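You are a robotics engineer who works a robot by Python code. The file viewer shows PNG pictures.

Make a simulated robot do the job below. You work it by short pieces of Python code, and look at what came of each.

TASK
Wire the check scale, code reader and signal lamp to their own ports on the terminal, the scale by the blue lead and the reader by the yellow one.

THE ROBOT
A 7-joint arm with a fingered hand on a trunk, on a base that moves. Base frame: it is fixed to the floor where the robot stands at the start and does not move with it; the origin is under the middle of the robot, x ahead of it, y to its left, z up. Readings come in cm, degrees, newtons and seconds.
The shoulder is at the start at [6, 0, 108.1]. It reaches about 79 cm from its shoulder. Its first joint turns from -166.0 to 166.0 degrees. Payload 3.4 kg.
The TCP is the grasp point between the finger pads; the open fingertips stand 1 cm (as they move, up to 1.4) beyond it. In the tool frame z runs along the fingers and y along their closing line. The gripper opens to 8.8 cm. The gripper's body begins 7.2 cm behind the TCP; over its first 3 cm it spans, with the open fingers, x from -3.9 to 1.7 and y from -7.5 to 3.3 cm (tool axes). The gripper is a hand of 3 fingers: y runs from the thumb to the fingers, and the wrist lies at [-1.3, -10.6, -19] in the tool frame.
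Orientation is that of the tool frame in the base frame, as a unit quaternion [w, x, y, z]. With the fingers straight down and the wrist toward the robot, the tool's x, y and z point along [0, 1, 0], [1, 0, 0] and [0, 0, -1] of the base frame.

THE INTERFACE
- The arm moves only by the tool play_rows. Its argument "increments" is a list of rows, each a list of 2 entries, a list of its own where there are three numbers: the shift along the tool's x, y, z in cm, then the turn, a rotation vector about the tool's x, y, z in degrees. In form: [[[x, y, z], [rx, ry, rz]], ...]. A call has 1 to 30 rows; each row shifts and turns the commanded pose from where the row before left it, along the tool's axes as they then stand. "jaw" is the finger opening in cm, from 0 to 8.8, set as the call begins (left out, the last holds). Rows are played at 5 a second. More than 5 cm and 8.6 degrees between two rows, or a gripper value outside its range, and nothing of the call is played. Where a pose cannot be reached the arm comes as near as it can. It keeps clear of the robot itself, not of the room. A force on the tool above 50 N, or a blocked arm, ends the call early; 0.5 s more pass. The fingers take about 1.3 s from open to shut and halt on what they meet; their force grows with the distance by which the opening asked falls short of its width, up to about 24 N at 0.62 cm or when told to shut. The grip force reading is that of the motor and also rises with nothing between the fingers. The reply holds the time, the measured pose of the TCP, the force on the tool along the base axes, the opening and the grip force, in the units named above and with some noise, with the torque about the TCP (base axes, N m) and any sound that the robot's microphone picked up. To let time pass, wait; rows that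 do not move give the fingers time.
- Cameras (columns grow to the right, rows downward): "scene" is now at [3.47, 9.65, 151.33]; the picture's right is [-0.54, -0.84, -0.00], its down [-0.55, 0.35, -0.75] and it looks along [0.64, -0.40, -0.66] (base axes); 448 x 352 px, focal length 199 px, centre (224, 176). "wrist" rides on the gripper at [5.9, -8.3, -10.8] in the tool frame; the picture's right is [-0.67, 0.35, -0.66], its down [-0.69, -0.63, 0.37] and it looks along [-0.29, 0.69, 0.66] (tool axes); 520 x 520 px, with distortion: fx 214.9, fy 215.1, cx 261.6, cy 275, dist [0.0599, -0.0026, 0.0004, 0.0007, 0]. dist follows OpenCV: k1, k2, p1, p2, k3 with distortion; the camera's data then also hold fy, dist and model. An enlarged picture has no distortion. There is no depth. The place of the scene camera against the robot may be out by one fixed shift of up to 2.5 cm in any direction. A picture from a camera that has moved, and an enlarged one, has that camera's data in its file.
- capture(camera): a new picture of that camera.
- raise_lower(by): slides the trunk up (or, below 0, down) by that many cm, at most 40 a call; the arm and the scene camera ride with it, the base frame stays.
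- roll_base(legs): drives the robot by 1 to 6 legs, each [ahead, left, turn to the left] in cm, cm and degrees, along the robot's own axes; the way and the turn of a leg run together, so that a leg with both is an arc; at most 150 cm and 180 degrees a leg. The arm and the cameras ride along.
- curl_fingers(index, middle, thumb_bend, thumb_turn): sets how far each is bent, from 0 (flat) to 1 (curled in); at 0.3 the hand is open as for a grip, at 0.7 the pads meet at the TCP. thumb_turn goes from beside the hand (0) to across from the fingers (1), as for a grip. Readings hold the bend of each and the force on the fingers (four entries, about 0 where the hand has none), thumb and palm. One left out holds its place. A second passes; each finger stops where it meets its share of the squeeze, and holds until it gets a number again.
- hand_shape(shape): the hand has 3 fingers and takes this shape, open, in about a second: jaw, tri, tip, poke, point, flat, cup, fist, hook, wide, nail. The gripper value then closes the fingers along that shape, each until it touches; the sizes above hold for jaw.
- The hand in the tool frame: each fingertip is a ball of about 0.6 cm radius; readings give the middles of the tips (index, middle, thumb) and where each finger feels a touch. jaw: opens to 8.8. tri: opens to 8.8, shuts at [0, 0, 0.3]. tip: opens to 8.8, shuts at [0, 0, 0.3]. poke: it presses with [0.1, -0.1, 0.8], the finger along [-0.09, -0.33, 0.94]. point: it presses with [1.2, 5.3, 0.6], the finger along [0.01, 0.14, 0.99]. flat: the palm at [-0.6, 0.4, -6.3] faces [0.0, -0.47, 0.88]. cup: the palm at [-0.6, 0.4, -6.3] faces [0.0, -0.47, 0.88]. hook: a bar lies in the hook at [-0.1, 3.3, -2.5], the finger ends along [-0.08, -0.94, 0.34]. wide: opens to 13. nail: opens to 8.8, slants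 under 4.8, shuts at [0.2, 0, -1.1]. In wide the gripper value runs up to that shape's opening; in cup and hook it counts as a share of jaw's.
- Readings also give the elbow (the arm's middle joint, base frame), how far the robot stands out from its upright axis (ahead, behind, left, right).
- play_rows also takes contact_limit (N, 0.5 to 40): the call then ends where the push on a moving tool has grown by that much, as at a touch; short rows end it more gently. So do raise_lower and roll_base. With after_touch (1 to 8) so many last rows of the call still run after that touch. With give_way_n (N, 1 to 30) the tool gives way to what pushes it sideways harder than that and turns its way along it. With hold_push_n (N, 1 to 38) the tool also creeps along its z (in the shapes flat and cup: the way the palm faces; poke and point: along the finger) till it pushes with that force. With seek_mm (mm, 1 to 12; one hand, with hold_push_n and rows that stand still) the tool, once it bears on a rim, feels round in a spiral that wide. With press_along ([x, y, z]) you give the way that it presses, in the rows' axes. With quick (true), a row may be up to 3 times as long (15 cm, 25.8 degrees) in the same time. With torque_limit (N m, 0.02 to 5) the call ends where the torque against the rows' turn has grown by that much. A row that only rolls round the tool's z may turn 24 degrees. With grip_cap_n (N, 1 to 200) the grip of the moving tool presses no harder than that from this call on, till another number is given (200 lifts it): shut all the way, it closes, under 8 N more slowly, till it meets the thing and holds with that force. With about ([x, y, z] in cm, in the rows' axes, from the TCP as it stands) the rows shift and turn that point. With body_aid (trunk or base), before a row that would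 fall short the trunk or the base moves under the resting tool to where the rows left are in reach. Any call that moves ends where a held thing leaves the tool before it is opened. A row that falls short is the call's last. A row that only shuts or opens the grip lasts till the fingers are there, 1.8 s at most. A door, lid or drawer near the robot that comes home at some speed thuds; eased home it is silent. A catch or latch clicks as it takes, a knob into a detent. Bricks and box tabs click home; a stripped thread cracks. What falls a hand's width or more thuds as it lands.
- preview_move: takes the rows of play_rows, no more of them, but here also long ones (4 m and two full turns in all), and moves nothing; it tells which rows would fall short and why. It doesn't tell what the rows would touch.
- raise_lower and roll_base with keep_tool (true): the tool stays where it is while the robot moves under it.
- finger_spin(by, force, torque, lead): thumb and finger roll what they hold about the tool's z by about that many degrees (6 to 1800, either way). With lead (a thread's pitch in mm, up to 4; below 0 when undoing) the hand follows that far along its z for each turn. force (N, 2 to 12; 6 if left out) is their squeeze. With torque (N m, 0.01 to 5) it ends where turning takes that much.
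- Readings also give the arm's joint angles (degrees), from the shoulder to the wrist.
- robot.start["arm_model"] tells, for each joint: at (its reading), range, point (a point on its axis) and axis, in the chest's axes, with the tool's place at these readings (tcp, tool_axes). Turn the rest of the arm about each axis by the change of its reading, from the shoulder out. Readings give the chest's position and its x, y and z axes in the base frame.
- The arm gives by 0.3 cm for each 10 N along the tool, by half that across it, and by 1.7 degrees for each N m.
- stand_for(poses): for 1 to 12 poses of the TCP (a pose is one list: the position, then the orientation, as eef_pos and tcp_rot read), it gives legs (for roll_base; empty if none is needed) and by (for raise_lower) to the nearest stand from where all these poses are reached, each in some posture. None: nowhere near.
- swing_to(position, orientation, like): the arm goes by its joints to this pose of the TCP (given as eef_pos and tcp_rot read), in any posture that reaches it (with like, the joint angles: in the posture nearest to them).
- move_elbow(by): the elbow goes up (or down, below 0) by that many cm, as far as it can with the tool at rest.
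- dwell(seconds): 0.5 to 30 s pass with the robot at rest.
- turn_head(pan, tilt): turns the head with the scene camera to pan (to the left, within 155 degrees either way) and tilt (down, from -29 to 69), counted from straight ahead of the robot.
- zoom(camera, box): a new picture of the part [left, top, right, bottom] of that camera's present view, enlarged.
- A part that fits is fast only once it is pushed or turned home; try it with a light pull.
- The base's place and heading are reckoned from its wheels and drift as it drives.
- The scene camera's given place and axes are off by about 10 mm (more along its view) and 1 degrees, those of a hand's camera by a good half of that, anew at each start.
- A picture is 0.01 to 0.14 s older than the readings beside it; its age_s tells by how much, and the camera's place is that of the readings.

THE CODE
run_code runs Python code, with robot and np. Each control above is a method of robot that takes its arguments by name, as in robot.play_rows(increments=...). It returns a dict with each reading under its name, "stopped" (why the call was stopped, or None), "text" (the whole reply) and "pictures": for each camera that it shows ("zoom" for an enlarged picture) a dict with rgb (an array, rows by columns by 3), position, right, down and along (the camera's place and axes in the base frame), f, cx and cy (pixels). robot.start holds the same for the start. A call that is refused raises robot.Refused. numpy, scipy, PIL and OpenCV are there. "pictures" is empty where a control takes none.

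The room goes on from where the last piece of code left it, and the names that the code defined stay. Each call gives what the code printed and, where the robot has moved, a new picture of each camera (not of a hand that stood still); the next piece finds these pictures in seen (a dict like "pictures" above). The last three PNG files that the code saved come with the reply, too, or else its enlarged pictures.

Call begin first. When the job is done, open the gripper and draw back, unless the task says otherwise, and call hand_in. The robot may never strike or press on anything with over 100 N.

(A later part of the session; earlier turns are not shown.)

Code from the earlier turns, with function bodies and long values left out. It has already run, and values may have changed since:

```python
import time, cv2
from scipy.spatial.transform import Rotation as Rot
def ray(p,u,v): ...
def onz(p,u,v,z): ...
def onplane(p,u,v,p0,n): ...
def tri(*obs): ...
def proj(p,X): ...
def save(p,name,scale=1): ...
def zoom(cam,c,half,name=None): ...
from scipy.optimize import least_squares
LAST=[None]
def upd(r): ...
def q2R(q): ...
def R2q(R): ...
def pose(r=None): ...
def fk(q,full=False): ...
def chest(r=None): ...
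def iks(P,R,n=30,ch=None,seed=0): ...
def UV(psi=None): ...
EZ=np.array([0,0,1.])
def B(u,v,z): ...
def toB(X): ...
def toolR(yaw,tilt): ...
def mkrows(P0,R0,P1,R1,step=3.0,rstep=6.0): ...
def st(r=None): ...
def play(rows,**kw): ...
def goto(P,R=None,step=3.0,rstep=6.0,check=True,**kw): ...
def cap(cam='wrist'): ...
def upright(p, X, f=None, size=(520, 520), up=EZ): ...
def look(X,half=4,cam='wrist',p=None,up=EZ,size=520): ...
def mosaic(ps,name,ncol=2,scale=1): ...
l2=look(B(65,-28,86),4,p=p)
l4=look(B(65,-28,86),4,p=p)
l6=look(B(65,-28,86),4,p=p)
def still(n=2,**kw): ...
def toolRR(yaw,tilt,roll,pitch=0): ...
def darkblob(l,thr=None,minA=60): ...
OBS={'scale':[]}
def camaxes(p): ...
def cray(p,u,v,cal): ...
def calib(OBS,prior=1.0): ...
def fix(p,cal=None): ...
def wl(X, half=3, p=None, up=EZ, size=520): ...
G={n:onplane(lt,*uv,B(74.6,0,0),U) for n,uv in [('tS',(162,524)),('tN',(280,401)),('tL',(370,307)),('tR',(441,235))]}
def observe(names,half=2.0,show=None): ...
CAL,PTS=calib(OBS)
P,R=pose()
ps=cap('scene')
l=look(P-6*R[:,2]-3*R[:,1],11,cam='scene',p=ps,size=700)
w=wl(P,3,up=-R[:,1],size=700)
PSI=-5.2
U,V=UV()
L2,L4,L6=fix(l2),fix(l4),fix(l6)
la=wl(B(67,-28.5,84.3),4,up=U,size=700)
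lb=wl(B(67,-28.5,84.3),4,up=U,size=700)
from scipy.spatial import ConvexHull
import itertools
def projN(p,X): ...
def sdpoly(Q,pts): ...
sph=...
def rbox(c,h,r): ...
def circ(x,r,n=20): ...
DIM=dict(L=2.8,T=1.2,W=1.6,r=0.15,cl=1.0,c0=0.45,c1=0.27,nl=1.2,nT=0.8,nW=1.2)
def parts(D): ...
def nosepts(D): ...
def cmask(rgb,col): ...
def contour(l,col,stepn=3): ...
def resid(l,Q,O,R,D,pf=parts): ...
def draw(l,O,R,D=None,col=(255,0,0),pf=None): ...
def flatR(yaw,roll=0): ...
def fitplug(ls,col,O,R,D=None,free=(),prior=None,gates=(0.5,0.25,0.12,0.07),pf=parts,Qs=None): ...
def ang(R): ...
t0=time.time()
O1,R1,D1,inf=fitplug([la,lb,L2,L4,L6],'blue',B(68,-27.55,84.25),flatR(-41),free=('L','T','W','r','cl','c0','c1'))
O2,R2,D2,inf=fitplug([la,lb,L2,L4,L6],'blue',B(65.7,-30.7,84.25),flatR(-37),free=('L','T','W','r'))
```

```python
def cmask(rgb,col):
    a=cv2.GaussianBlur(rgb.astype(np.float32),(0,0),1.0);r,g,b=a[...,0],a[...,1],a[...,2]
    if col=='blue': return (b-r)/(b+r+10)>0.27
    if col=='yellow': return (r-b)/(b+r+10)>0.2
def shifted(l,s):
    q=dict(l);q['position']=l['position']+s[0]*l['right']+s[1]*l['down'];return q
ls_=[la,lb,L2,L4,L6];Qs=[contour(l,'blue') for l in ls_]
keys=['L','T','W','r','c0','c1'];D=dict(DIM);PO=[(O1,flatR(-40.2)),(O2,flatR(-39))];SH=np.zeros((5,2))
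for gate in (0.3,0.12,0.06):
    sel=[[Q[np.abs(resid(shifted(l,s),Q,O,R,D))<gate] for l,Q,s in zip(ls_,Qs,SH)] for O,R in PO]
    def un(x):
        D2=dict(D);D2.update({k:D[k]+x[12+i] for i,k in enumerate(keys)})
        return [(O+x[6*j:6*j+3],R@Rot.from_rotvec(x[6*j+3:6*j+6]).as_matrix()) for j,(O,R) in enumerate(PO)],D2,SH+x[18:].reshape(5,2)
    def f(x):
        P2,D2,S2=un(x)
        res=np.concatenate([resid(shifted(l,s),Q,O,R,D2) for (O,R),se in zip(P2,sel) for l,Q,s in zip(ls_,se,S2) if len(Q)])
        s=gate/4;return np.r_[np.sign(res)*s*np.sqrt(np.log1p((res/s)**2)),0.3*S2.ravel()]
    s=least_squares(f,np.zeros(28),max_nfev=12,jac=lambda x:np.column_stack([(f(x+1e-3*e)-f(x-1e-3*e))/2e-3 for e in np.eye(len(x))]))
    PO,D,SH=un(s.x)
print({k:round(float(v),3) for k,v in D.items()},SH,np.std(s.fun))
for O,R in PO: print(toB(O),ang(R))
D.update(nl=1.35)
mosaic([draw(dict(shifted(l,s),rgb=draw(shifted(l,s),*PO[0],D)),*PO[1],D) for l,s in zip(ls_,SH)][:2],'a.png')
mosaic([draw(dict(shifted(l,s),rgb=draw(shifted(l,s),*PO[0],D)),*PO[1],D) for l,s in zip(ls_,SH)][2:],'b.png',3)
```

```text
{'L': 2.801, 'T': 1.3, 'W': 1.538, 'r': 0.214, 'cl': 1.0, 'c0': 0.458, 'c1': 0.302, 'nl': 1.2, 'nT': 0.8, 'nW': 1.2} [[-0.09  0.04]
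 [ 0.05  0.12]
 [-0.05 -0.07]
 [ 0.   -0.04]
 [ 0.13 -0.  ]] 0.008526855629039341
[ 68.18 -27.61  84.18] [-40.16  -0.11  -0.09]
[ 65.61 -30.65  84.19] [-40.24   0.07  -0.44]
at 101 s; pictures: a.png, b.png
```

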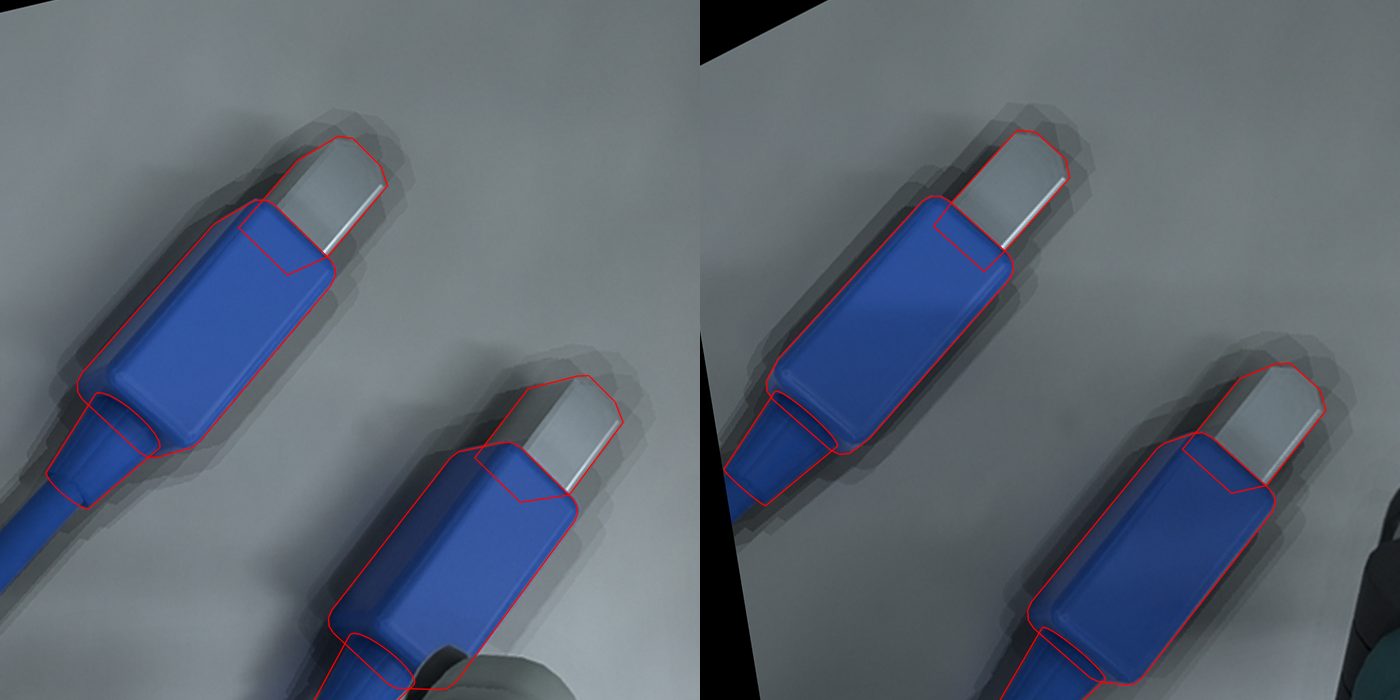

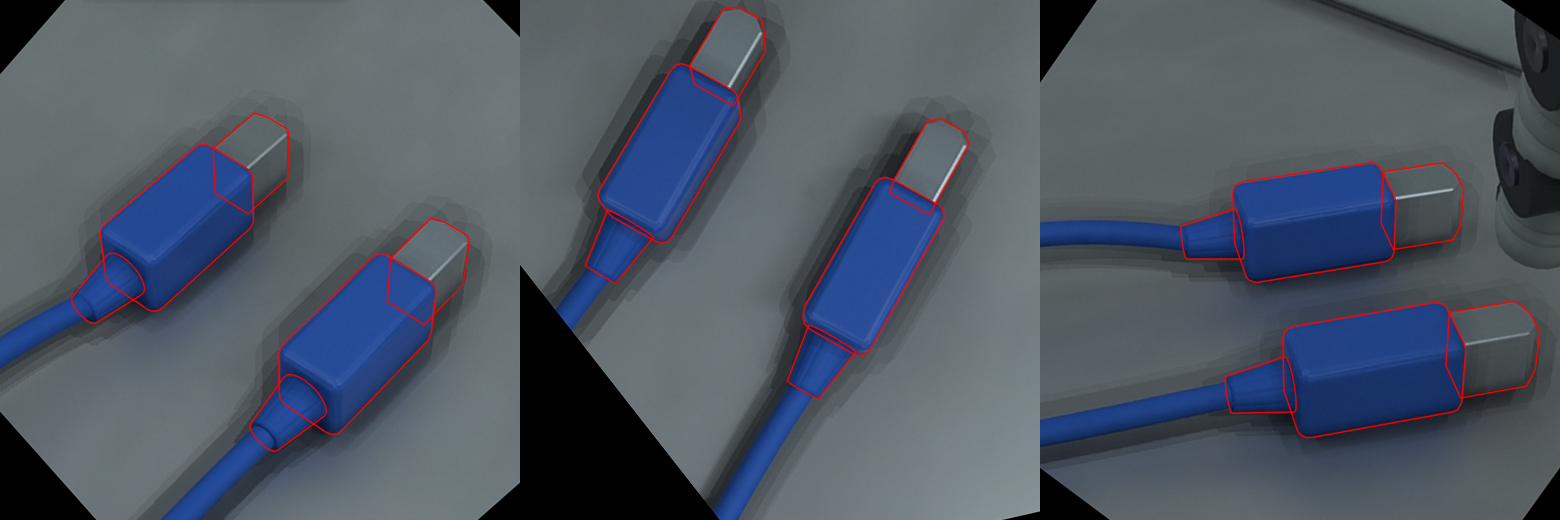

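```python
DIM=dict(L=2.8,T=1.3,W=1.54,r=0.21,cl=1.0,c0=0.458,c1=0.30,nl=1.32,nT=0.8,nW=1.18)
ZT=83.42
def perr(P,R):
    P1,R1=pose();return np.linalg.norm(P1-P),np.degrees(np.linalg.norm(Rot.from_matrix(R1.T@R).as_rotvec()))
def fine(P,R,n=3,tol=0.05,**kw):
    for i in range(n):
        e,a=perr(P,R)
        if e<tol and a<0.4: break
        P0,R0=pose();r=play(mkrows(P0,R0,np.array(P,float),R,1.5,4)+[[[0,0,0],[0,0,0]]],**kw)
        if r['stopped']: break
    return perr(P,R)
TH=36
Op,Rp=PO[1];yaw=ang(Rp)[0]
Rg=toolR(yaw,TH);Pg=Op-1.9*Rp[:,0];Pg[2]=ZT+1.2
print(robot.preview_move(increments=mkrows(*pose(),Pg,Rg))['text'])
goto(Pg+3.5*EZ,Rg,jaw=2.5);print(fine(Pg+2.2*EZ,Rg));st()
l=wl(Op-1.0*Rp[:,0],3.2,up=Rp[:,0],size=700)
def flatprior(z,w=1.0):
    return lambda O,R: w*np.array([O[2]-z,3*R[2,0],3*(R[2,1] if abs(R[2,2])>0.7 else R[2,2])])
Oq,Rq,_,inf=fitplug([l],'blue',Op,Rp,prior=flatprior(ZT+0.77),gates=(0.25,0.12,0.06))
print(toB(Oq),ang(Rq),inf,LAST[0]['fingertips'])
save(draw(l,Oq,Rq),'a.png')
```

```text
every row is in reach
fingertips at the last pose, as now bent (base frame): [[60.4, -37.1, 84.8], [59.6, -36.3, 84.0], [62.7, -33.9, 84.5]]
(np.float64(0.07514945157545488), np.float64(0.1798143833492453))
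t 104.8 B [ 64.16 -29.4   86.89] F [0.2, 0.2, 0.9] w 2.67 gf 0.0 q [-36.2, 71.8, -42.8, 61.7, -7.6, 69.1, 159.4] elb [ 32.97 -12.76 113.97] stop None
[ 65.56 -30.58  84.15] [-39.85   0.25  -0.52] [(234, 0.018)] [[0.74, 1.95, 0.36], [-0.64, 1.85, 0.29], [-0.01, -2.01, 0.21]]
at 105 s; pictures: scene, wrist, a.png
```

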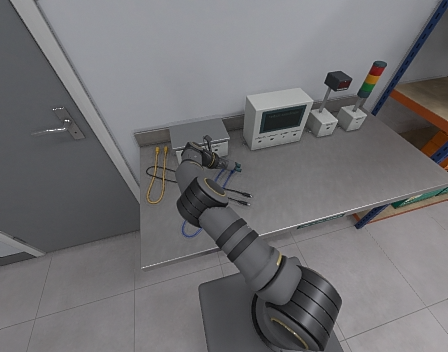

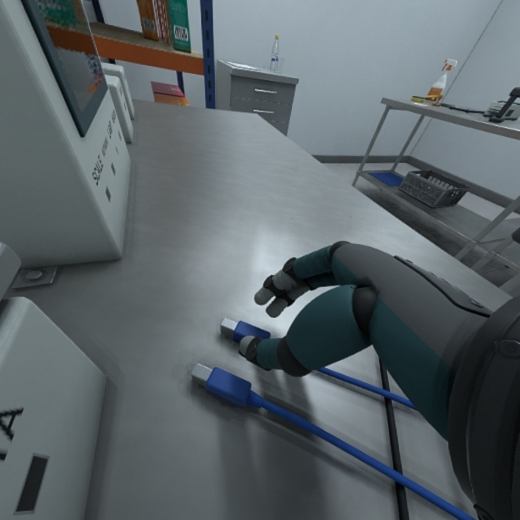

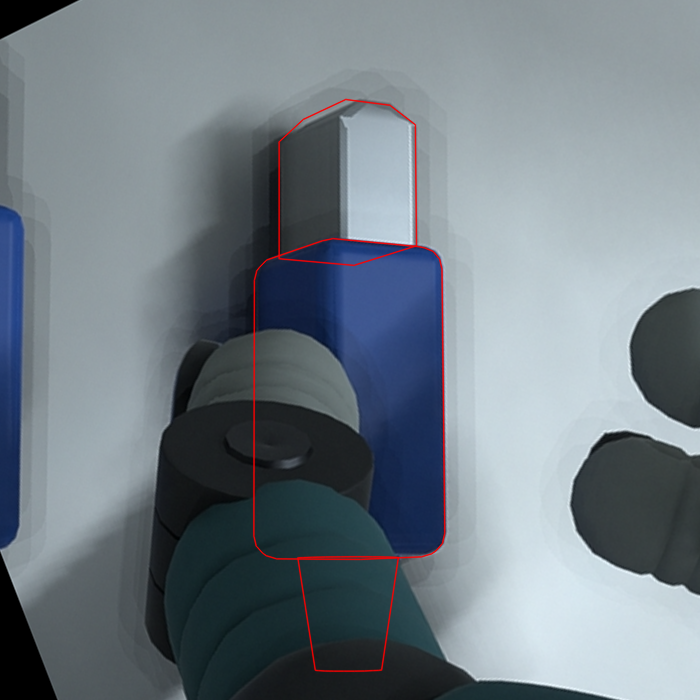

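```python
def tips(r=None):
    r=r or LAST[0];P,R=pose(r);return np.array([toB(P+R@np.array(t)) for t in r['fingertips']])
Pg=(Oq+Op)/2-1.9*Rp[:,0];Pg[2]=ZT+1.2
goto(Pg+0.6*EZ,Rg,step=0.6);print(fine(Pg+0.5*EZ,Rg))
for dz in (0.3,0.15,0.05,-0.05):
    P0,R0=pose()
    r=play(mkrows(P0,R0,Pg+dz*EZ,Rg)+[[[0,0,0],[0,0,0]]]*3)
    print(dz,toB(pose()[0]),r['ft_force'],r['finger forces'],tips()[:,2])
    if max(r['finger forces'])>0.5: break
print(r['text'])
```

```text
(np.float64(0.1670969240129187), np.float64(0.42801376619071824))
0.3 [ 64.12 -29.38  84.97] [0.3, -0.2, -0.5] [0.0, 0.3, 0.0, 0.0, 0.0, 0.0] [85.11 84.35 84.8 ]
0.15 [ 64.11 -29.29  84.79] [-0.1, 0.3, 3.9] [0.0, 3.0, 0.0, 0.0, 0.0, 0.1] [84.93 84.11 84.61]
t: 109.9
eef_pos: [61.19, -34.98, 84.79]
tcp_rot: [0.119, 0.879, -0.366, 0.283]
ft_force: [-0.1, 0.3, 3.9]
mean force: [-0.23, -0.42, 2.11]
torque: [0.0, 0.06, 0.0]
width: 2.68
gripper_force: 0.1
shape: tri
bend: [0.58, 0.59, 0.57, 1.0]
finger forces: [0.0, 3.0, 0.0, 0.0, 0.0, 0.1]
fingertips: [[0.74, 1.95, 0.36], [-0.65, 1.92, 0.37], [-0.01, -2.01, 0.21]]
touch: [-, [-1.09, 1.76, 1.03], -]
joint angles: [-35.5, 74.5, -42.1, 60.1, -7.1, 68.3, 160.5]
elbow: [31.95, -15.86, 112.78]
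joints allow a turn about the tool's z of: [40.0, -100.0]
trunk travel left (down, up): [-55.4, 3.6]
robot x, y, heading: [2.37, -25.86, -5.9]
stands out: [65.5, 27.7, 27.6, 26.9]
chest position: [2.52, -25.67, 108.1]
chest axes: [[0.9948, -0.1021, 0.0003], [0.1021, 0.9948, -0.0009], [-0.0002, 0.0009, 1.0]]
head pan, tilt: [-15.0, 50.0]
at 110 s; pictures: scene, wrist
```

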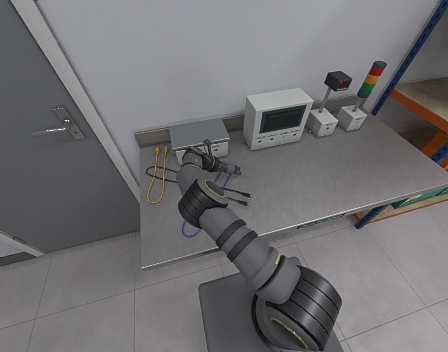

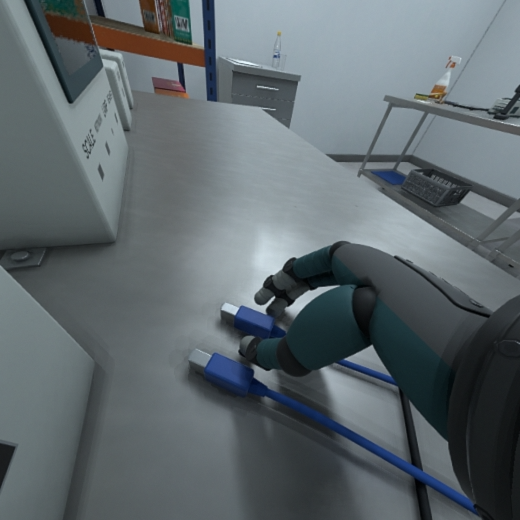

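```python
goto(Pg+5*EZ,Rg,step=1.5)
upd(robot.hand_shape(shape='tip'));r=still(8,jaw=2.6);print(r['fingertips'],r['width'])
TH=42
def grasp_pose(O,Rp,back=1.6,h=0.80,th=None):
    yaw=ang(Rp)[0];Rg=toolR(yaw,th or TH);d=UV(PSI+yaw)[0]
    C=O-back*Rp[:,0];C[2]=ZT+h
    return C-Rg@np.array([0,0,0.27]),Rg
Pg,Rg=grasp_pose((Oq+Op)/2,Rp)
goto(Pg+2.5*EZ,Rg);print(fine(Pg+2.0*EZ,Rg))
def descend(Pg,Rg,dzs=(0.9,0.4,0.2,0.08,0.0)):
    for dz in dzs:
        r=play(mkrows(*pose(),Pg+dz*EZ,Rg,0.6)+[[[0,0,0],[0,0,0]]]*2)
        print(dz,toB(pose()[0]-Pg),r.get('mean force'),r['finger forces'],tips()[:,2])
        if max(r['finger forces'])>0.6 or r['stopped']: break
    return r
r=descend(Pg,Rg)
l=wl(Op-1.0*Rp[:,0],3.2,up=Rp[:,0],size=700)
Oq,Rq,_,inf=fitplug([l],'blue',Op,Rp,prior=flatprior(ZT+0.77),gates=(0.25,0.12,0.06))
P,R=pose();print(toB(Oq),ang(Rq),inf,[Rq.T@(P+R@np.array(t)-Oq) for t in r['fingertips']])
save(draw(l,Oq,Rq),'a.png')
```

```text
[[-0.04, 1.89, 0.34], [-0.76, -0.27, -3.85], [0.07, -2.03, 0.16]] 2.79
(np.float64(0.11047286356590635), np.float64(0.09420000428808725))
0.9 [-0.01  0.09  0.9 ] [-0.38, 0.09, 0.07] [0.1, 0.0, 0.1, 0.0, 0.0, 0.1] [85.04 87.67 85.25]
0.4 [-0.04 -0.06  0.31] [-0.13, -0.49, -0.4] [0.1, 0.1, 0.1, 0.1, 0.0, 0.0] [84.45 87.1  84.65]
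0.2 [0.02 0.01 0.28] [0.06, -0.18, -0.08] [0.0, 0.0, 0.0, 0.0, 0.0, 0.1] [84.42 87.06 84.63]
0.08 [ 0.01 -0.01  0.11] [0.16, 0.19, 0.01] [0.0, 0.0, 0.1, 0.0, 0.2, 0.1] [84.25 86.87 84.46]
0.0 [-0.02  0.08  0.03] [-0.37, 0.51, 3.02] [0.0, 0.1, 0.0, 0.1, 3.4, 0.1] [84.2  86.81 84.29]
[ 65.6  -30.54  84.13] [-39.36   0.33  -0.5 ] [(338, 0.02)] [array([-1.68, -1.82,  0.07]), array([-4.93,  0.32,  2.71]), array([-1.5 ,  1.94,  0.19])]
at 122 s; pictures: scene, wrist, a.png
```

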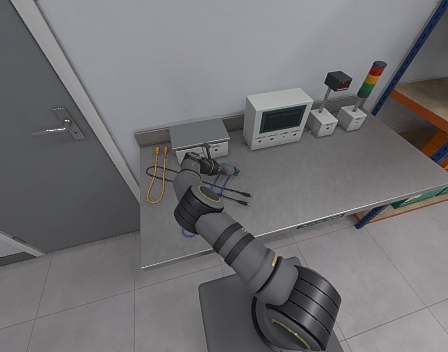

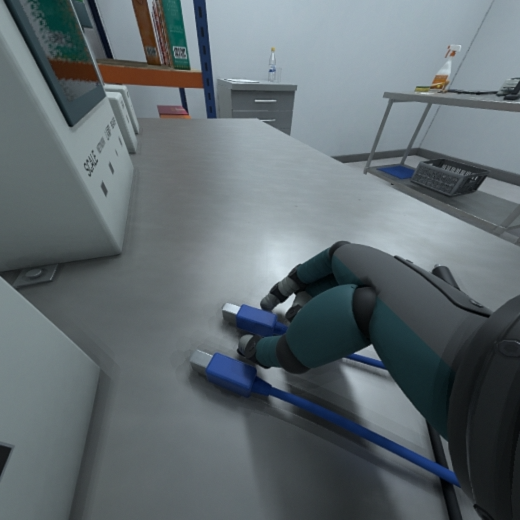

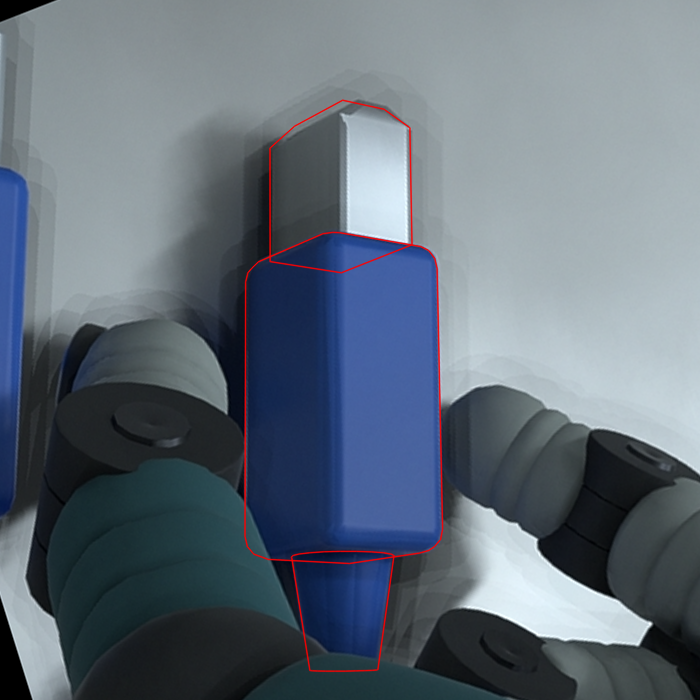

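```python
print(LAST[0]['touch'] if 'touch' in LAST[0] else '')
def nudge(dw,n=1,hold=1,**kw):
    P,R=pose();return play([[[float(x) for x in R.T@np.array(dw)/n],[0,0,0]]]*n+[[[0,0,0],[0,0,0]]]*hold,**kw)
nudge(0.08*EZ)
r=still(4,jaw=1.7);print(r['fingertips'],r['finger forces'],r['width'])
r=still(8,jaw=0);print(r['fingertips'],r['finger forces'],r['width'],r['gripper_force'],r['ft_force'],r.get('touch'))
def inhand(col,guess=None,half=3.0,name=None,gates=(0.35,0.15,0.07,0.05),D=None,pf=None):
    global IH
    P,R=pose();o,rr=guess or IH
    O=P+R@o;Rp=R@rr
    l=wl(O-0.6*Rp[:,0],half,up=Rp[:,0],size=700)
    O,Rp,_,inf=fitplug([l],col,O,Rp,D=D,gates=gates,pf=pf or parts)
    IH=(R.T@(O-P),R.T@Rp)
    ft=LAST[0]['fingertips']
    print('plug',toB(O),ang(Rp),inf,'in tool',IH[0],np.degrees(Rot.from_matrix(NOM.T@IH[1]).as_rotvec()),'tips',[IH[1].T@(np.array(ft[i])-IH[0]) for i in (0,2)])
    l['fit']=(O,Rp);l['drawn']=draw(l,O,Rp,D,pf=pf)
    return l
P,R=pose();IH=(R.T@(Oq-P),R.T@Rq);NOM=toolR(0,TH).T@flatR(0)
a=inhand('blue')
nudge(2.5*EZ,4);st()
b=inhand('blue')
mosaic([a['drawn'],b['drawn']],'a.png')
```

```text
[None, None, [-0.39, -2.12, 0.96]]
[[0.01, 1.13, 0.36], [-0.68, -0.3, -4.58], [0.0, -1.13, 0.12]] [1.8, 0.1, 0.0, 0.0, 1.8, 0.1] 1.66
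[[0.08, 1.0, 0.17], [-0.63, -0.22, -4.93], [0.08, -0.94, 0.13]] [19.6, 0.0, 0.0, 0.1, 19.6, 0.1] 1.27 23.9 [0.7, -0.4, -0.6] [[0.11, 0.77, 0.21], None, [0.12, -0.56, 0.07]]
plug [ 65.5  -30.75  84.27] [-41.05   8.     3.17] [(182, 0.024)] in tool [1.3  0.18 1.35] [ 3.27 -8.28 -0.52] tips [array([-1.66, -0.83,  0.35]), array([-1.7 ,  1.11,  0.28])]
t 127.1 B [ 64.24 -29.45  86.8 ] F [-0.2, -0.7, 0.2] w 1.27 gf 24.2 q [-39.6, 73.6, -45.5, 64.0, -8.6, 66.6, 165.2] elb [ 32.58 -11.44 113.08] stop None
plug [ 65.39 -30.73  86.44] [-38.73   0.07  -0.23] [(254, 0.017)] in tool [1.03 0.23 1.4 ] [-0.08 -0.35  1.57] tips [array([-1.55, -0.73,  0.29]), array([-1.53,  1.21,  0.32])]
at 127 s; pictures: scene, wrist, a.png
```

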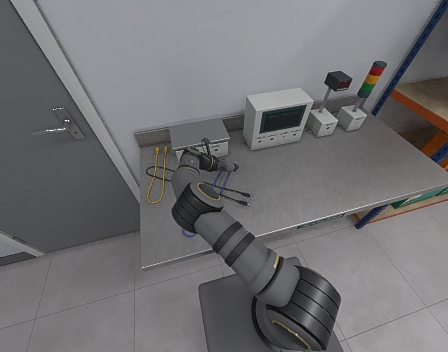

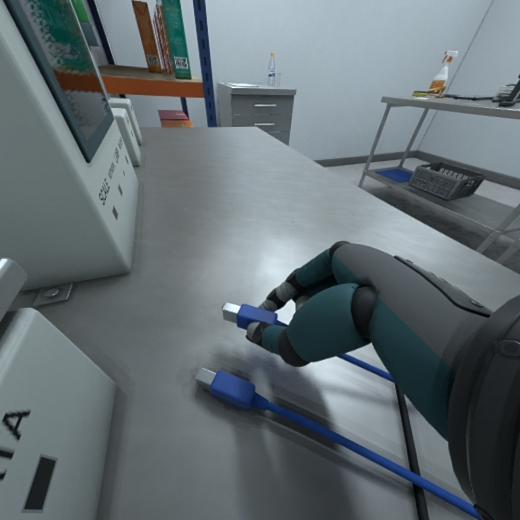

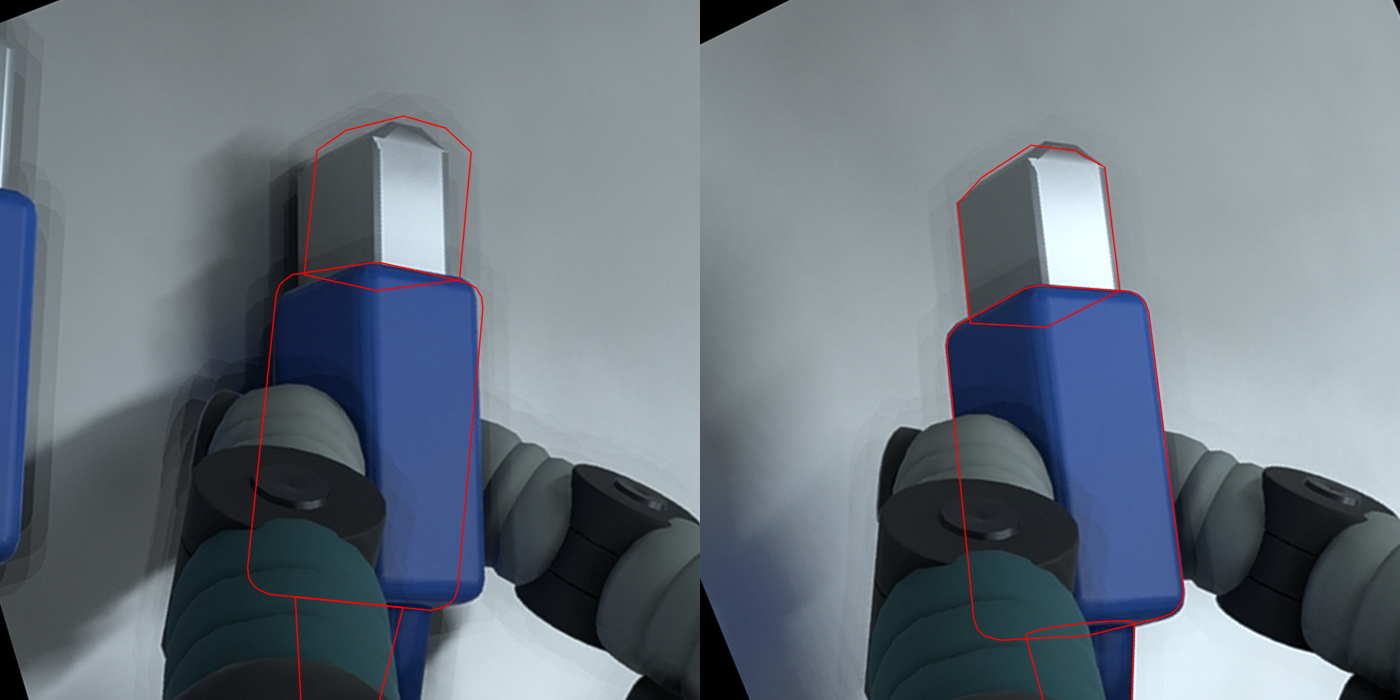

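```python
goto(B(64,-31,90),toolR(-15,TH),step=1.5,rstep=4);st()
r=upd(robot.roll_base(legs=[[0,-13,0]]));st();print(r['robot x, y, heading'])
goto(B(65,-44,92),toolRR(0,TH,0),step=1.5,rstep=4)
print(robot.preview_move(increments=mkrows(*pose(),B(66,-45.6,91),toolRR(0,TH,90)))['text'])
goto(B(66,-45.6,91),toolRR(0,TH,90),step=1.5,rstep=4);still(2);st()
b=inhand('blue');save(b['drawn'],'a.png')
```

```text
t 129.3 B [ 63.95 -31.02  90.23] F [1.0, 0.2, -0.1] w 1.28 gf 24.1 q [-50.8, 59.6, -52.4, 95.4, -19.4, 31.8, 155.5] elb [ 28.03  -9.1  119.86] stop None
t 131.0 B [ 63.86 -43.97  90.26] F [0.1, -0.4, 0.7] w 1.21 gf 24.0 q [-50.7, 59.7, -52.3, 95.2, -19.4, 31.8, 155.5] elb [ 27.92 -22.24 119.71] stop None
[0.76, -38.57, -6.0]
every row is in reach
fingertips at the last pose, as now bent (base frame): [[61.9, -51.2, 90.1], [57.6, -54.1, 91.3], [61.6, -51.1, 91.9]]
t 139.2 B [ 66.12 -45.39  91.09] F [-0.4, -0.2, 0.0] w 1.22 gf 24.2 q [60.8, 67.0, 52.3, 85.0, 11.0, 34.6, 85.9] elb [ 25.45 -59.   116.33] stop None
plug [ 67.9  -45.2   90.84] [-6.64  1.54 89.15] [(281, 0.011)] in tool [1.2  0.26 1.33] [-1.18 -6.84  1.42] tips [array([-1.55, -0.71,  0.16]), array([-1.58,  1.19,  0.44])]
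at 139 s; pictures: scene, wrist, a.png
```

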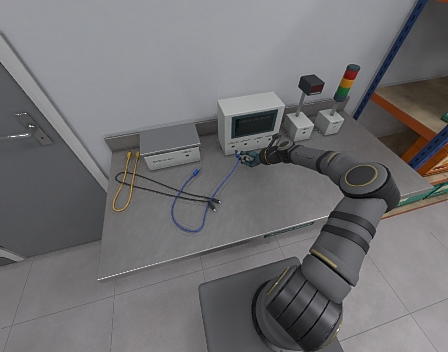

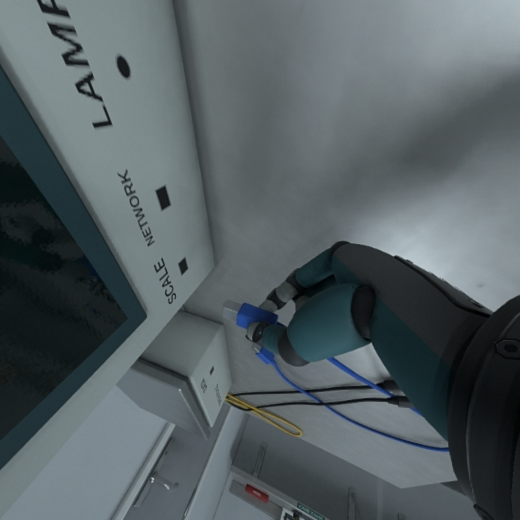

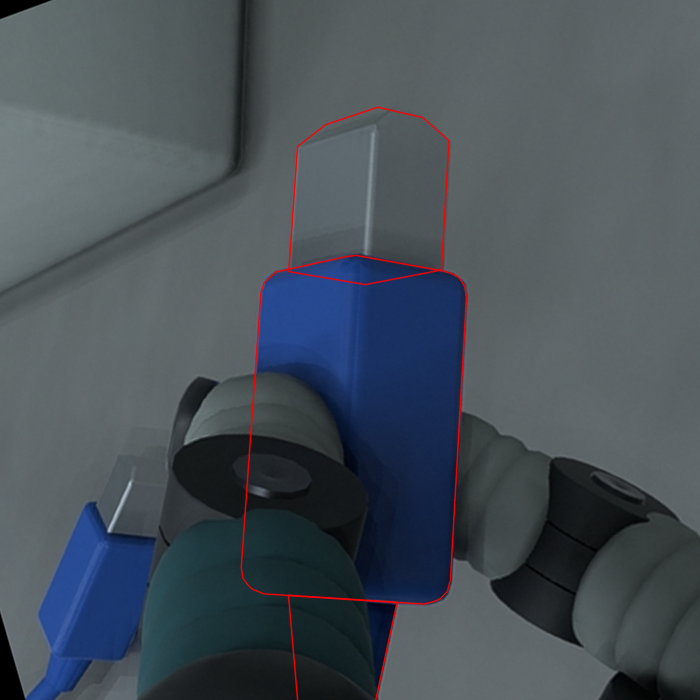

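```python
MAP={n:toB(G[n]) for n in G}   # fixed bench map
def relocate(names,half=2.0,obs=None,solve_psi=True,verbose=True):
    global PSI,U,V
    p=cap();obs=obs if obs is not None else [];ls=[]
    for n in names:
        c=proj(fix(p),G[n])
        if not(30<c[0]<490 and 30<c[1]<490) or (G[n]-p['position'])@p['along']<1: continue
        l=wl(G[n],half,p=p);c=darkblob(l);ls.append(l)
        if c is not None and np.hypot(*(c-260))<170:
            obs.append((n,l,c));cv2.circle(l['rgb'],(int(c[0]),int(c[1])),4,(255,0,0),-1)
    n0=obs[0][0];X0=G[n0].copy()
    def place(x,n):
        u,v=UV(PSI+x[3]);d=MAP[n]-MAP[n0];return X0+x[:3]+d[0]*u+d[1]*v+d[2]*EZ
    def f(x):
        res=[]
        for n,l,c in obs:
            o,d=ray(l,*c);res+=list(np.cross(d,place(x,n)-o)/0.04)
        return np.r_[res,x[0]/3,x[1]/3,x[2]/0.08,x[3]/0.7]
    s=least_squares(f,np.zeros(4))
    for n in MAP: G[n]=place(s.x,n)
    PSI+=s.x[3];U,V=UV()
    if verbose: print('reloc',s.x,'res',np.linalg.norm(s.fun[:-4].reshape(-1,3),axis=1)*0.04,'PSI',round(PSI,2),{n:toB(G[n]) for n in names})
    return obs,ls
obs,ls=relocate(['tS','tN','tL'])
goto(B(68.5,-45.6,89.5),toolRR(6,TH,90),step=1.5,rstep=4);still(2);st()
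obs,ls2=relocate(['tS','tN','tL'],obs=obs)
mosaic(ls+ls2,'a.png',3,0.5)
print(LAST[0]['touch'],LAST[0]['fingertips'])
b=inhand('blue')
sc=look(G['tS']-2*U,4,cam='scene',size=700)
mosaic([b['drawn'],sc],'b.png')
```

```text
reloc [ 0.04 -0.15  0.02 -0.14] res [0.01 0.01 0.01] PSI -5.34 {'tS': array([ 74.39, -45.62,  88.45]), 'tN': array([ 74.4 , -51.62,  88.47]), 'tL': array([ 74.39, -57.63,  88.49])}
t 140.7 B [ 68.44 -45.7   89.39] F [-0.1, 0.4, -0.2] w 1.22 gf 24.2 q [53.3, 73.4, 49.5, 69.6, 8.6, 44.6, 84.6] elb [ 27.98 -57.61 113.49] stop None
reloc [-0.01  0.01  0.06 -0.03] res [0.05 0.04 0.04 0.07 0.05 0.03] PSI -5.37 {'tS': array([ 74.41, -45.57,  88.51]), 'tN': array([ 74.42, -51.57,  88.53]), 'tL': array([ 74.41, -57.58,  88.55])}
[[0.08, 0.75, 0.2], None, [0.11, -0.54, 0.03]] [[0.04, 1.0, 0.31], [-0.63, -0.22, -4.93], [0.12, -0.9, 0.07]]
plug [ 70.31 -45.25  89.39] [-1.99  0.27 89.25] [(280, 0.012)] in tool [ 1.24 -0.    1.43] [-0.69 -7.59  0.24] tips [array([-1.63, -1.  ,  0.24]), array([-1.69,  0.9 ,  0.5 ])]
at 141 s; pictures: scene, wrist, a.png, b.png
```

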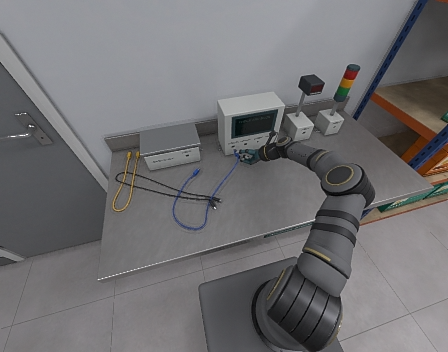

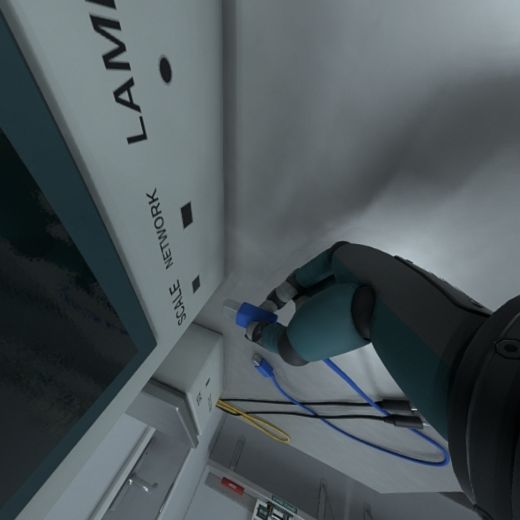

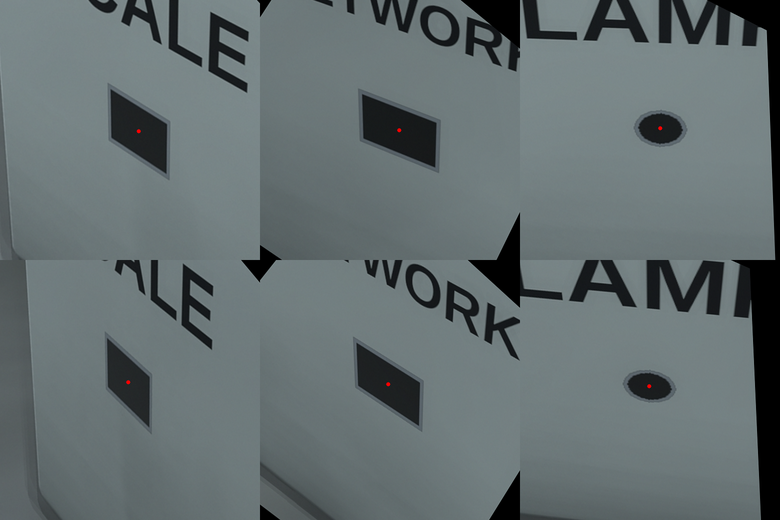

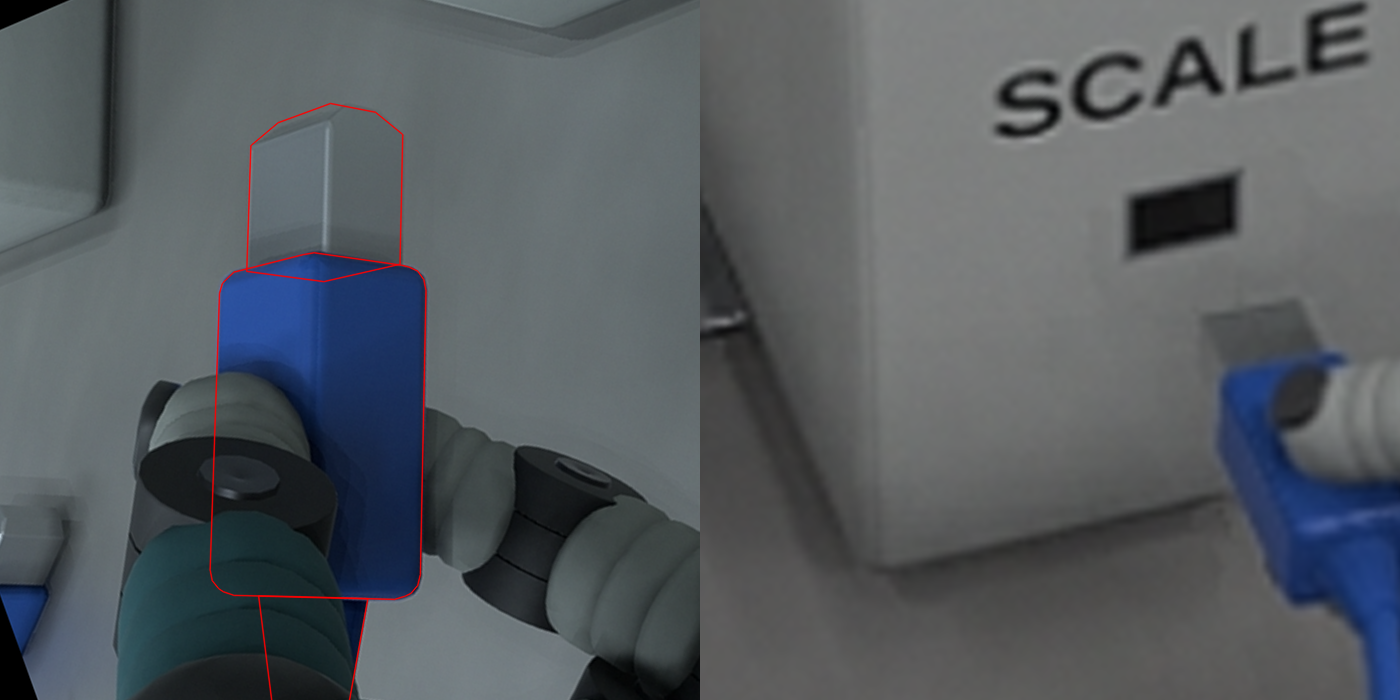

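```python
SCOFF=[np.zeros(3)]
def anchor(l,X,c):
    # shift camera sideways so that X projects at pixel c
    o,d=ray(l,*c);e=(X-o)-((X-o)@d)*d
    q=dict(l);q['position']=l['position']+e;return q,e
def blob_near(l,X,rad,minA=60):
    c=projN(l,[X])[0][0];x0,y0=int(c[0]-rad),int(c[1]-rad)
    H,W=l['rgb'].shape[:2];im=np.pad(l['rgb'],((1000,1000),(1000,1000),(0,0)))[y0+1000:y0+1000+2*rad,x0+1000:x0+1000+2*rad]
    b=darkblob(dict(rgb=im),minA=minA)
    return None if b is None else b+np.array([x0,y0])
def scene_view(X,ref=None,half=4):
    p=cap('scene');l=look(X-SCOFF[0],half,cam='scene',p=p,size=600);l['position']=l['position']+SCOFF[0]
    if ref is not None:
        k=look(G[ref]-SCOFF[0],2.5,cam='scene',p=p,size=400);k['position']=k['position']+SCOFF[0]
        c=darkblob(k)
        if c is not None:
            _,e=anchor(k,G[ref],c);SCOFF[0]=SCOFF[0]+e;l['position']=l['position']+e;print(' scene anchor',toB(e))
    return l
def touchmid():
    t=LAST[0].get('touch')
    if t and t[0] is not None and t[2] is not None: return (np.array(t[0])+np.array(t[2]))/2
    f=LAST[0]['fingertips'];return (np.array(f[0])+np.array(f[2]))/2
WOFF=[np.zeros(3)]
def measure(col,sock=None,ref=None,scene=True,D=None,pf=None,gates=(0.3,0.12,0.06,0.04),ywt=1.0):
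    global IH
    P,R=pose();O=P+R@IH[0];Rp=R@IH[1];p=cap();tm=P+R@touchmid()
    l=wl(O-0.3*Rp[:,0],3.3,up=Rp[:,0],size=700,p=p)
    e=WOFF[0]
    if ref is not None:
        k=wl(G[ref],2,p=p);c=darkblob(k)
        if c is not None and np.hypot(*(c-260))<60: _,e=anchor(k,G[ref],c);WOFF[0]=e;print(' wrist anchor',toB(e))
    l['position']=l['position']+e;P=P+e;O=O+e;tm=tm+e
    ls=[l]
    prior=lambda O_,R_: np.array([ywt*0.6*(R_[:,1]@(tm-O_))])
    O,Rp,_,inf=fitplug(ls,col,O,Rp,D=D,prior=prior,gates=gates,pf=pf or parts)
    ims=[draw(l,O,Rp,D,pf=pf)]
    IH=(R.T@(O-P),R.T@Rp)
    if scene:
        s=scene_view(O,ref);ims.append(draw(s,O,Rp,D,pf=pf));ls.append(s)
    if sock:
        for im,l_ in zip(ims,ls):
            S=G[sock];rect=np.array([S+a*0.64*V+b*0.44*EZ for a,b in[(-1,-1),(-1,1),(1,1),(1,-1)]]) if sock not in('tL','lamp') else np.array([S+0.3*(np.cos(a)*V+np.sin(a)*EZ) for a in np.arange(0,6.28,0.3)])
            cv2.polylines(im,[np.round(projN(l_,rect)[0]*8).astype(np.int32)],True,(0,255,0),1,cv2.LINE_AA,3)
        tip=O+(D or DIM)['nl']*Rp[:,0]
        print(' tip-socket',toB(tip-G[sock]),end=' ')
    print('ang',ang(Rp),inf,'IH',IH[0],np.degrees(Rot.from_matrix(NOM.T@IH[1]).as_rotvec()),'grip pt',Rp.T@(tm-O))
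    mosaic(ims,'m.png');return O,Rp,ls
def toolfor(sock,gap,roll=90,D=None,off=(0,0,0),Rp=None):
    Rp=flatR(0,roll) if Rp is None else Rp
    O=G[sock]-((D or DIM)['nl']+gap)*U+B(*off)
    R=Rp@IH[1].T;return O-R@IH[0]-WOFF[0],R
O,Rp,ls=measure('blue','tS','tN')
P,R=toolfor('tS',1.5);goto(P,R,step=1);print(fine(P,R));st()
O,Rp,ls=measure('blue','tS','tN')
```

```text
wrist anchor [-0.02 -0.03 -0.03]
 scene anchor [ 1.07 -0.18  1.18]
 tip-socket [-2.78  0.31  0.81] ang [-2.03  0.29 90.61] [(249, 0.011)] IH [1.21 0.04 1.5 ] [ 0.66 -7.63  0.35] grip pt [-1.7  -0.05  0.51]
(np.float64(0.04955391211820822), np.float64(0.16463188346171573))
t 142.1 B [ 69.75 -46.12  88.57] F [0.0, 1.3, -0.2] w 1.22 gf 24.4 q [49.1, 77.1, 48.2, 60.2, 7.6, 49.9, 84.2] elb [ 29.46 -56.34 111.51] stop None
 wrist anchor [ 0.09 -0.1  -0.02]
 scene anchor [-0.04 -2.44  0.87]
 tip-socket [-1.53 -0.01 -0.03] ang [-0.01  0.02 90.61] [(252, 0.012)] IH [1.06 0.05 1.5 ] [ 1.22 -7.69  0.26] grip pt [-1.51 -0.03  0.58]
at 142 s; pictures: scene, wrist, m.png
```

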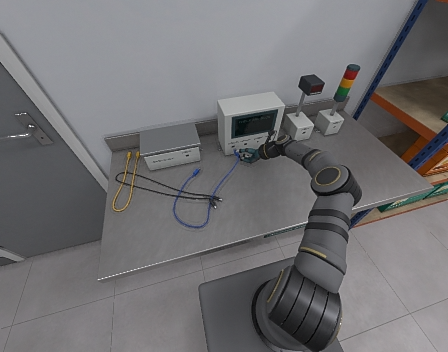

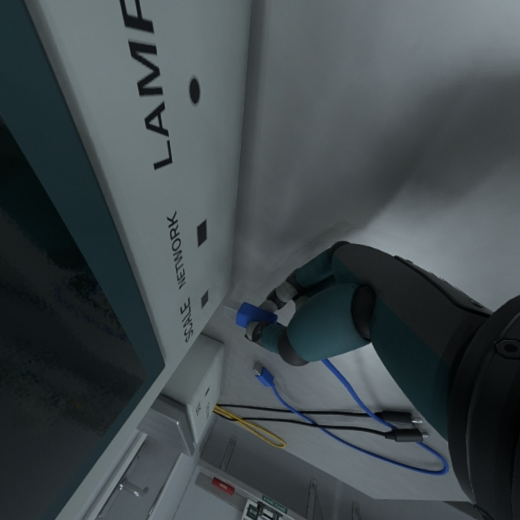

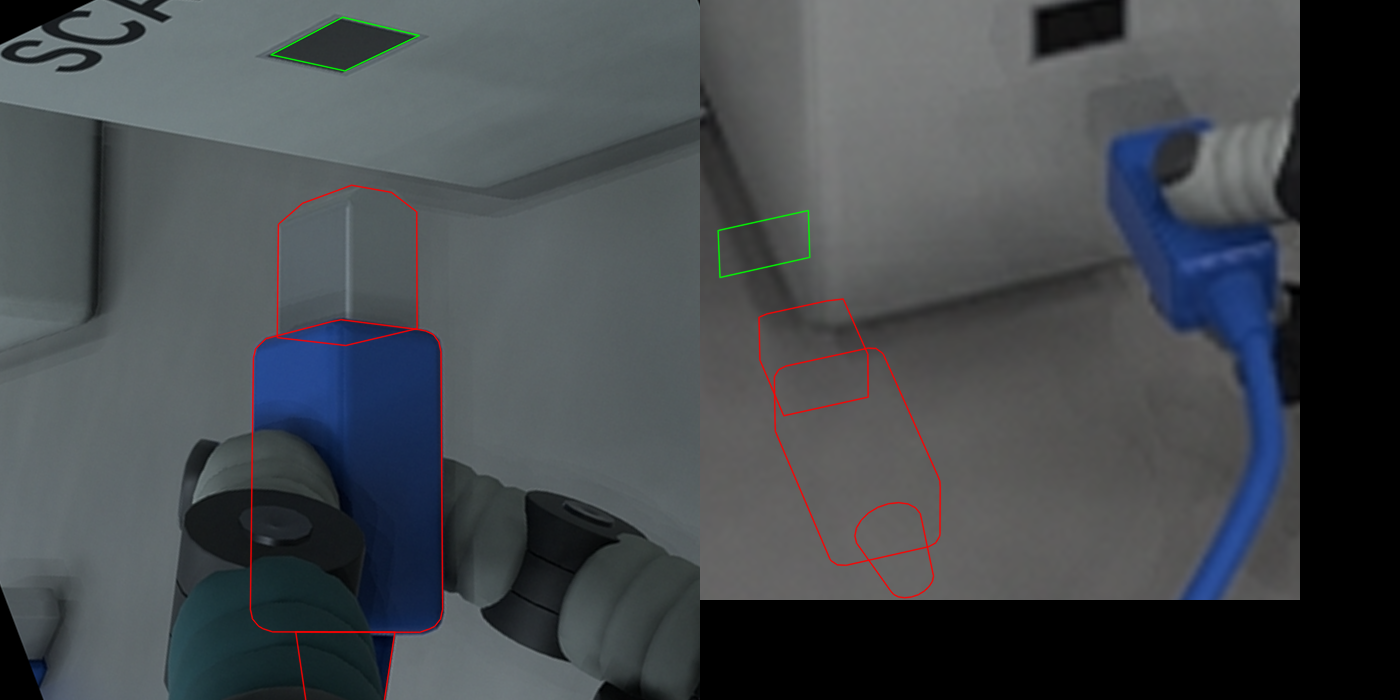

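```python
s,e=anchor(ls[1],G['tS'],(380,24));SCOFF[0]=SCOFF[0]+e;print(toB(SCOFF[0]))
def scene_view(X,ref=None,half=4):
    p=cap('scene');l=look(X-SCOFF[0],half,cam='scene',p=p,size=600);l['position']=l['position']+SCOFF[0]
    if ref is not None:
        k=look(G[ref]-SCOFF[0],2.5,cam='scene',p=p,size=400);k['position']=k['position']+SCOFF[0]
        c=darkblob(k,minA=500)
        if c is not None and np.hypot(*(c-200))<50:
            _,e=anchor(k,G[ref],c);SCOFF[0]=SCOFF[0]+e;l['position']=l['position']+e;print(' scene anchor',toB(e))
    return l
s=scene_view(O,'tS')
O2,R2,_,inf=fitplug([ls[0],s],'blue',O,Rp,gates=(0.2,0.1,0.05))
print(toB(O2+DIM['nl']*R2[:,0]-G['tS']),ang(R2),inf,LAST[0]['touch'],LAST[0]['fingertips'])
mosaic([draw(s,O,Rp),draw(s,O2,R2)],'a.png')
```

```text
[ 0.52  2.08 -0.22]
 scene anchor [-0. -0. -0.]
[-1.56 -0.17  0.08] [-0.03 -0.15 88.01] [(256, 0.013), (117, 0.016)] [[0.07, 0.74, 0.21], None, [0.22, -0.54, 0.13]] [[0.04, 1.0, 0.31], [-0.63, -0.22, -4.93], [0.12, -0.9, 0.07]]
at 142 s; pictures: a.png
```

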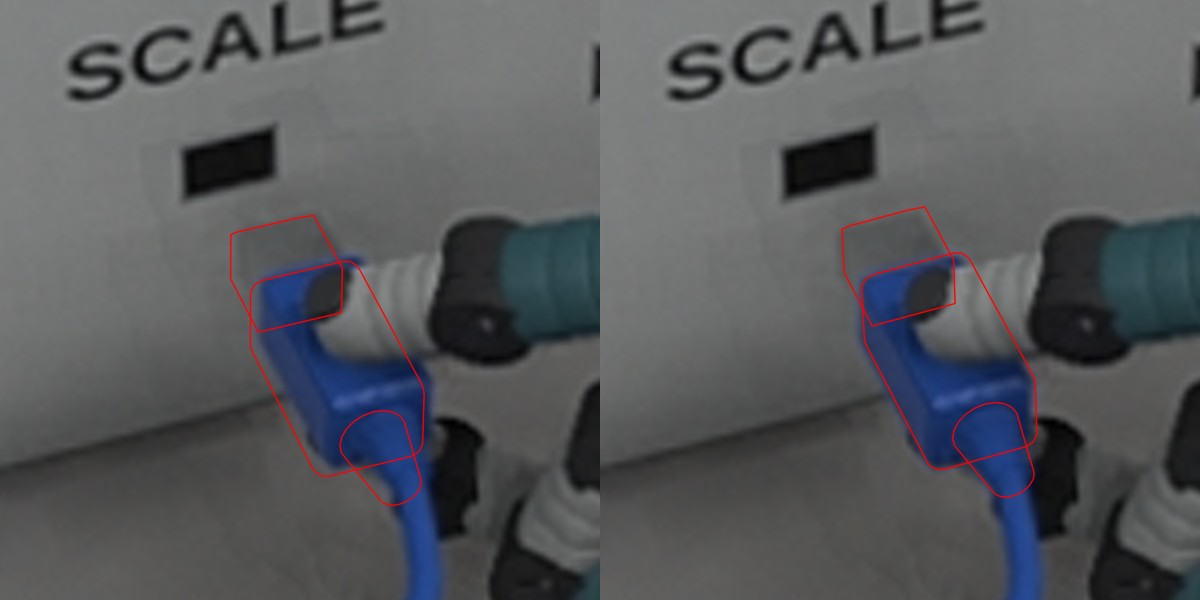

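```python
P,R=pose();IH=(R.T@(O2-P-WOFF[0]),R.T@R2)
def sockdraw(im,l_,sock):
    S=G[sock];rect=np.array([S+a*0.64*V+b*0.44*EZ for a,b in[(-1,-1),(-1,1),(1,1),(1,-1)]]) if sock not in('tL','lamp') else np.array([S+0.3*(np.cos(a)*V+np.sin(a)*EZ) for a in np.arange(0,6.28,0.3)])
    cv2.polylines(im,[np.round(projN(l_,rect)[0]*8).astype(np.int32)],True,(0,255,0),1,cv2.LINE_AA,3);return im
def measure(col,sock=None,ref=None,sref=None,scene=True,D=None,pf=None,gates=(0.3,0.12,0.06,0.04),ywt=0.5):
    global IH
    P,R=pose();p=cap();e=WOFF[0];O=P+R@IH[0];Rp=R@IH[1]
    l=wl(O-0.3*Rp[:,0],3.3,up=Rp[:,0],size=600,p=p)
    if ref is not None:
        k=wl(G[ref],2,p=p);c=darkblob(k)
        if c is not None and np.hypot(*(c-260))<60: _,e=anchor(k,G[ref],c);WOFF[0]=e;print(' wrist anchor',toB(e))
    l['position']=l['position']+e;P=P+e;O=O+e;tm=P+R@touchmid()
    ls=[l]
    if scene: ls.append(scene_view(O,sref))
    prior=lambda O_,R_: np.array([ywt*0.6*(R_[:,1]@(tm-O_))])
    O,Rp,_,inf=fitplug(ls,col,O,Rp,D=D,prior=prior,gates=gates,pf=pf or parts)
    ims=[draw(l_,O,Rp,D,pf=pf) for l_ in ls]
    IH=(R.T@(O-P),R.T@Rp)
    if sock:
        for im,l_ in zip(ims,ls): sockdraw(im,l_,sock)
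        print(' tip-socket',toB(O+(D or DIM)['nl']*Rp[:,0]-G[sock]),end=' ')
    print('ang',ang(Rp),inf,'IH',IH[0],np.degrees(Rot.from_matrix(NOM.T@IH[1]).as_rotvec()),'grip pt',Rp.T@(tm-O))
    mosaic(ims,'m.png');return O,Rp,ls
P,R=toolfor('tS',0.4);goto(P,R,step=0.6);print(fine(P,R));st()
O,Rp,ls=measure('blue','tS','tN','tN')
```

```text
(np.float64(0.04954980684723515), np.float64(0.5302820955769282))
t 145.6 B [ 70.95 -45.94  88.5 ] F [-0.6, -0.6, -1.7] w 1.27 gf 23.4 q [45.4, 81.2, 48.2, 51.3, 8.2, 54.5, 84.2] elb [ 30.77 -55.49 109.78] stop None
 wrist anchor [-0.06 -0.04 -0.06]
 scene anchor [-0.02  0.01 -0.02]
 tip-socket [-0.25 -0.06 -0.17] ang [ 0.53  0.69 89.97] [(209, 0.012), (114, 0.013)] IH [1.43 0.11 1.36] [-1.54 -7.68  0.71] grip pt [-1.74 -0.07  0.3 ]
at 146 s; pictures: scene, wrist, m.png
```

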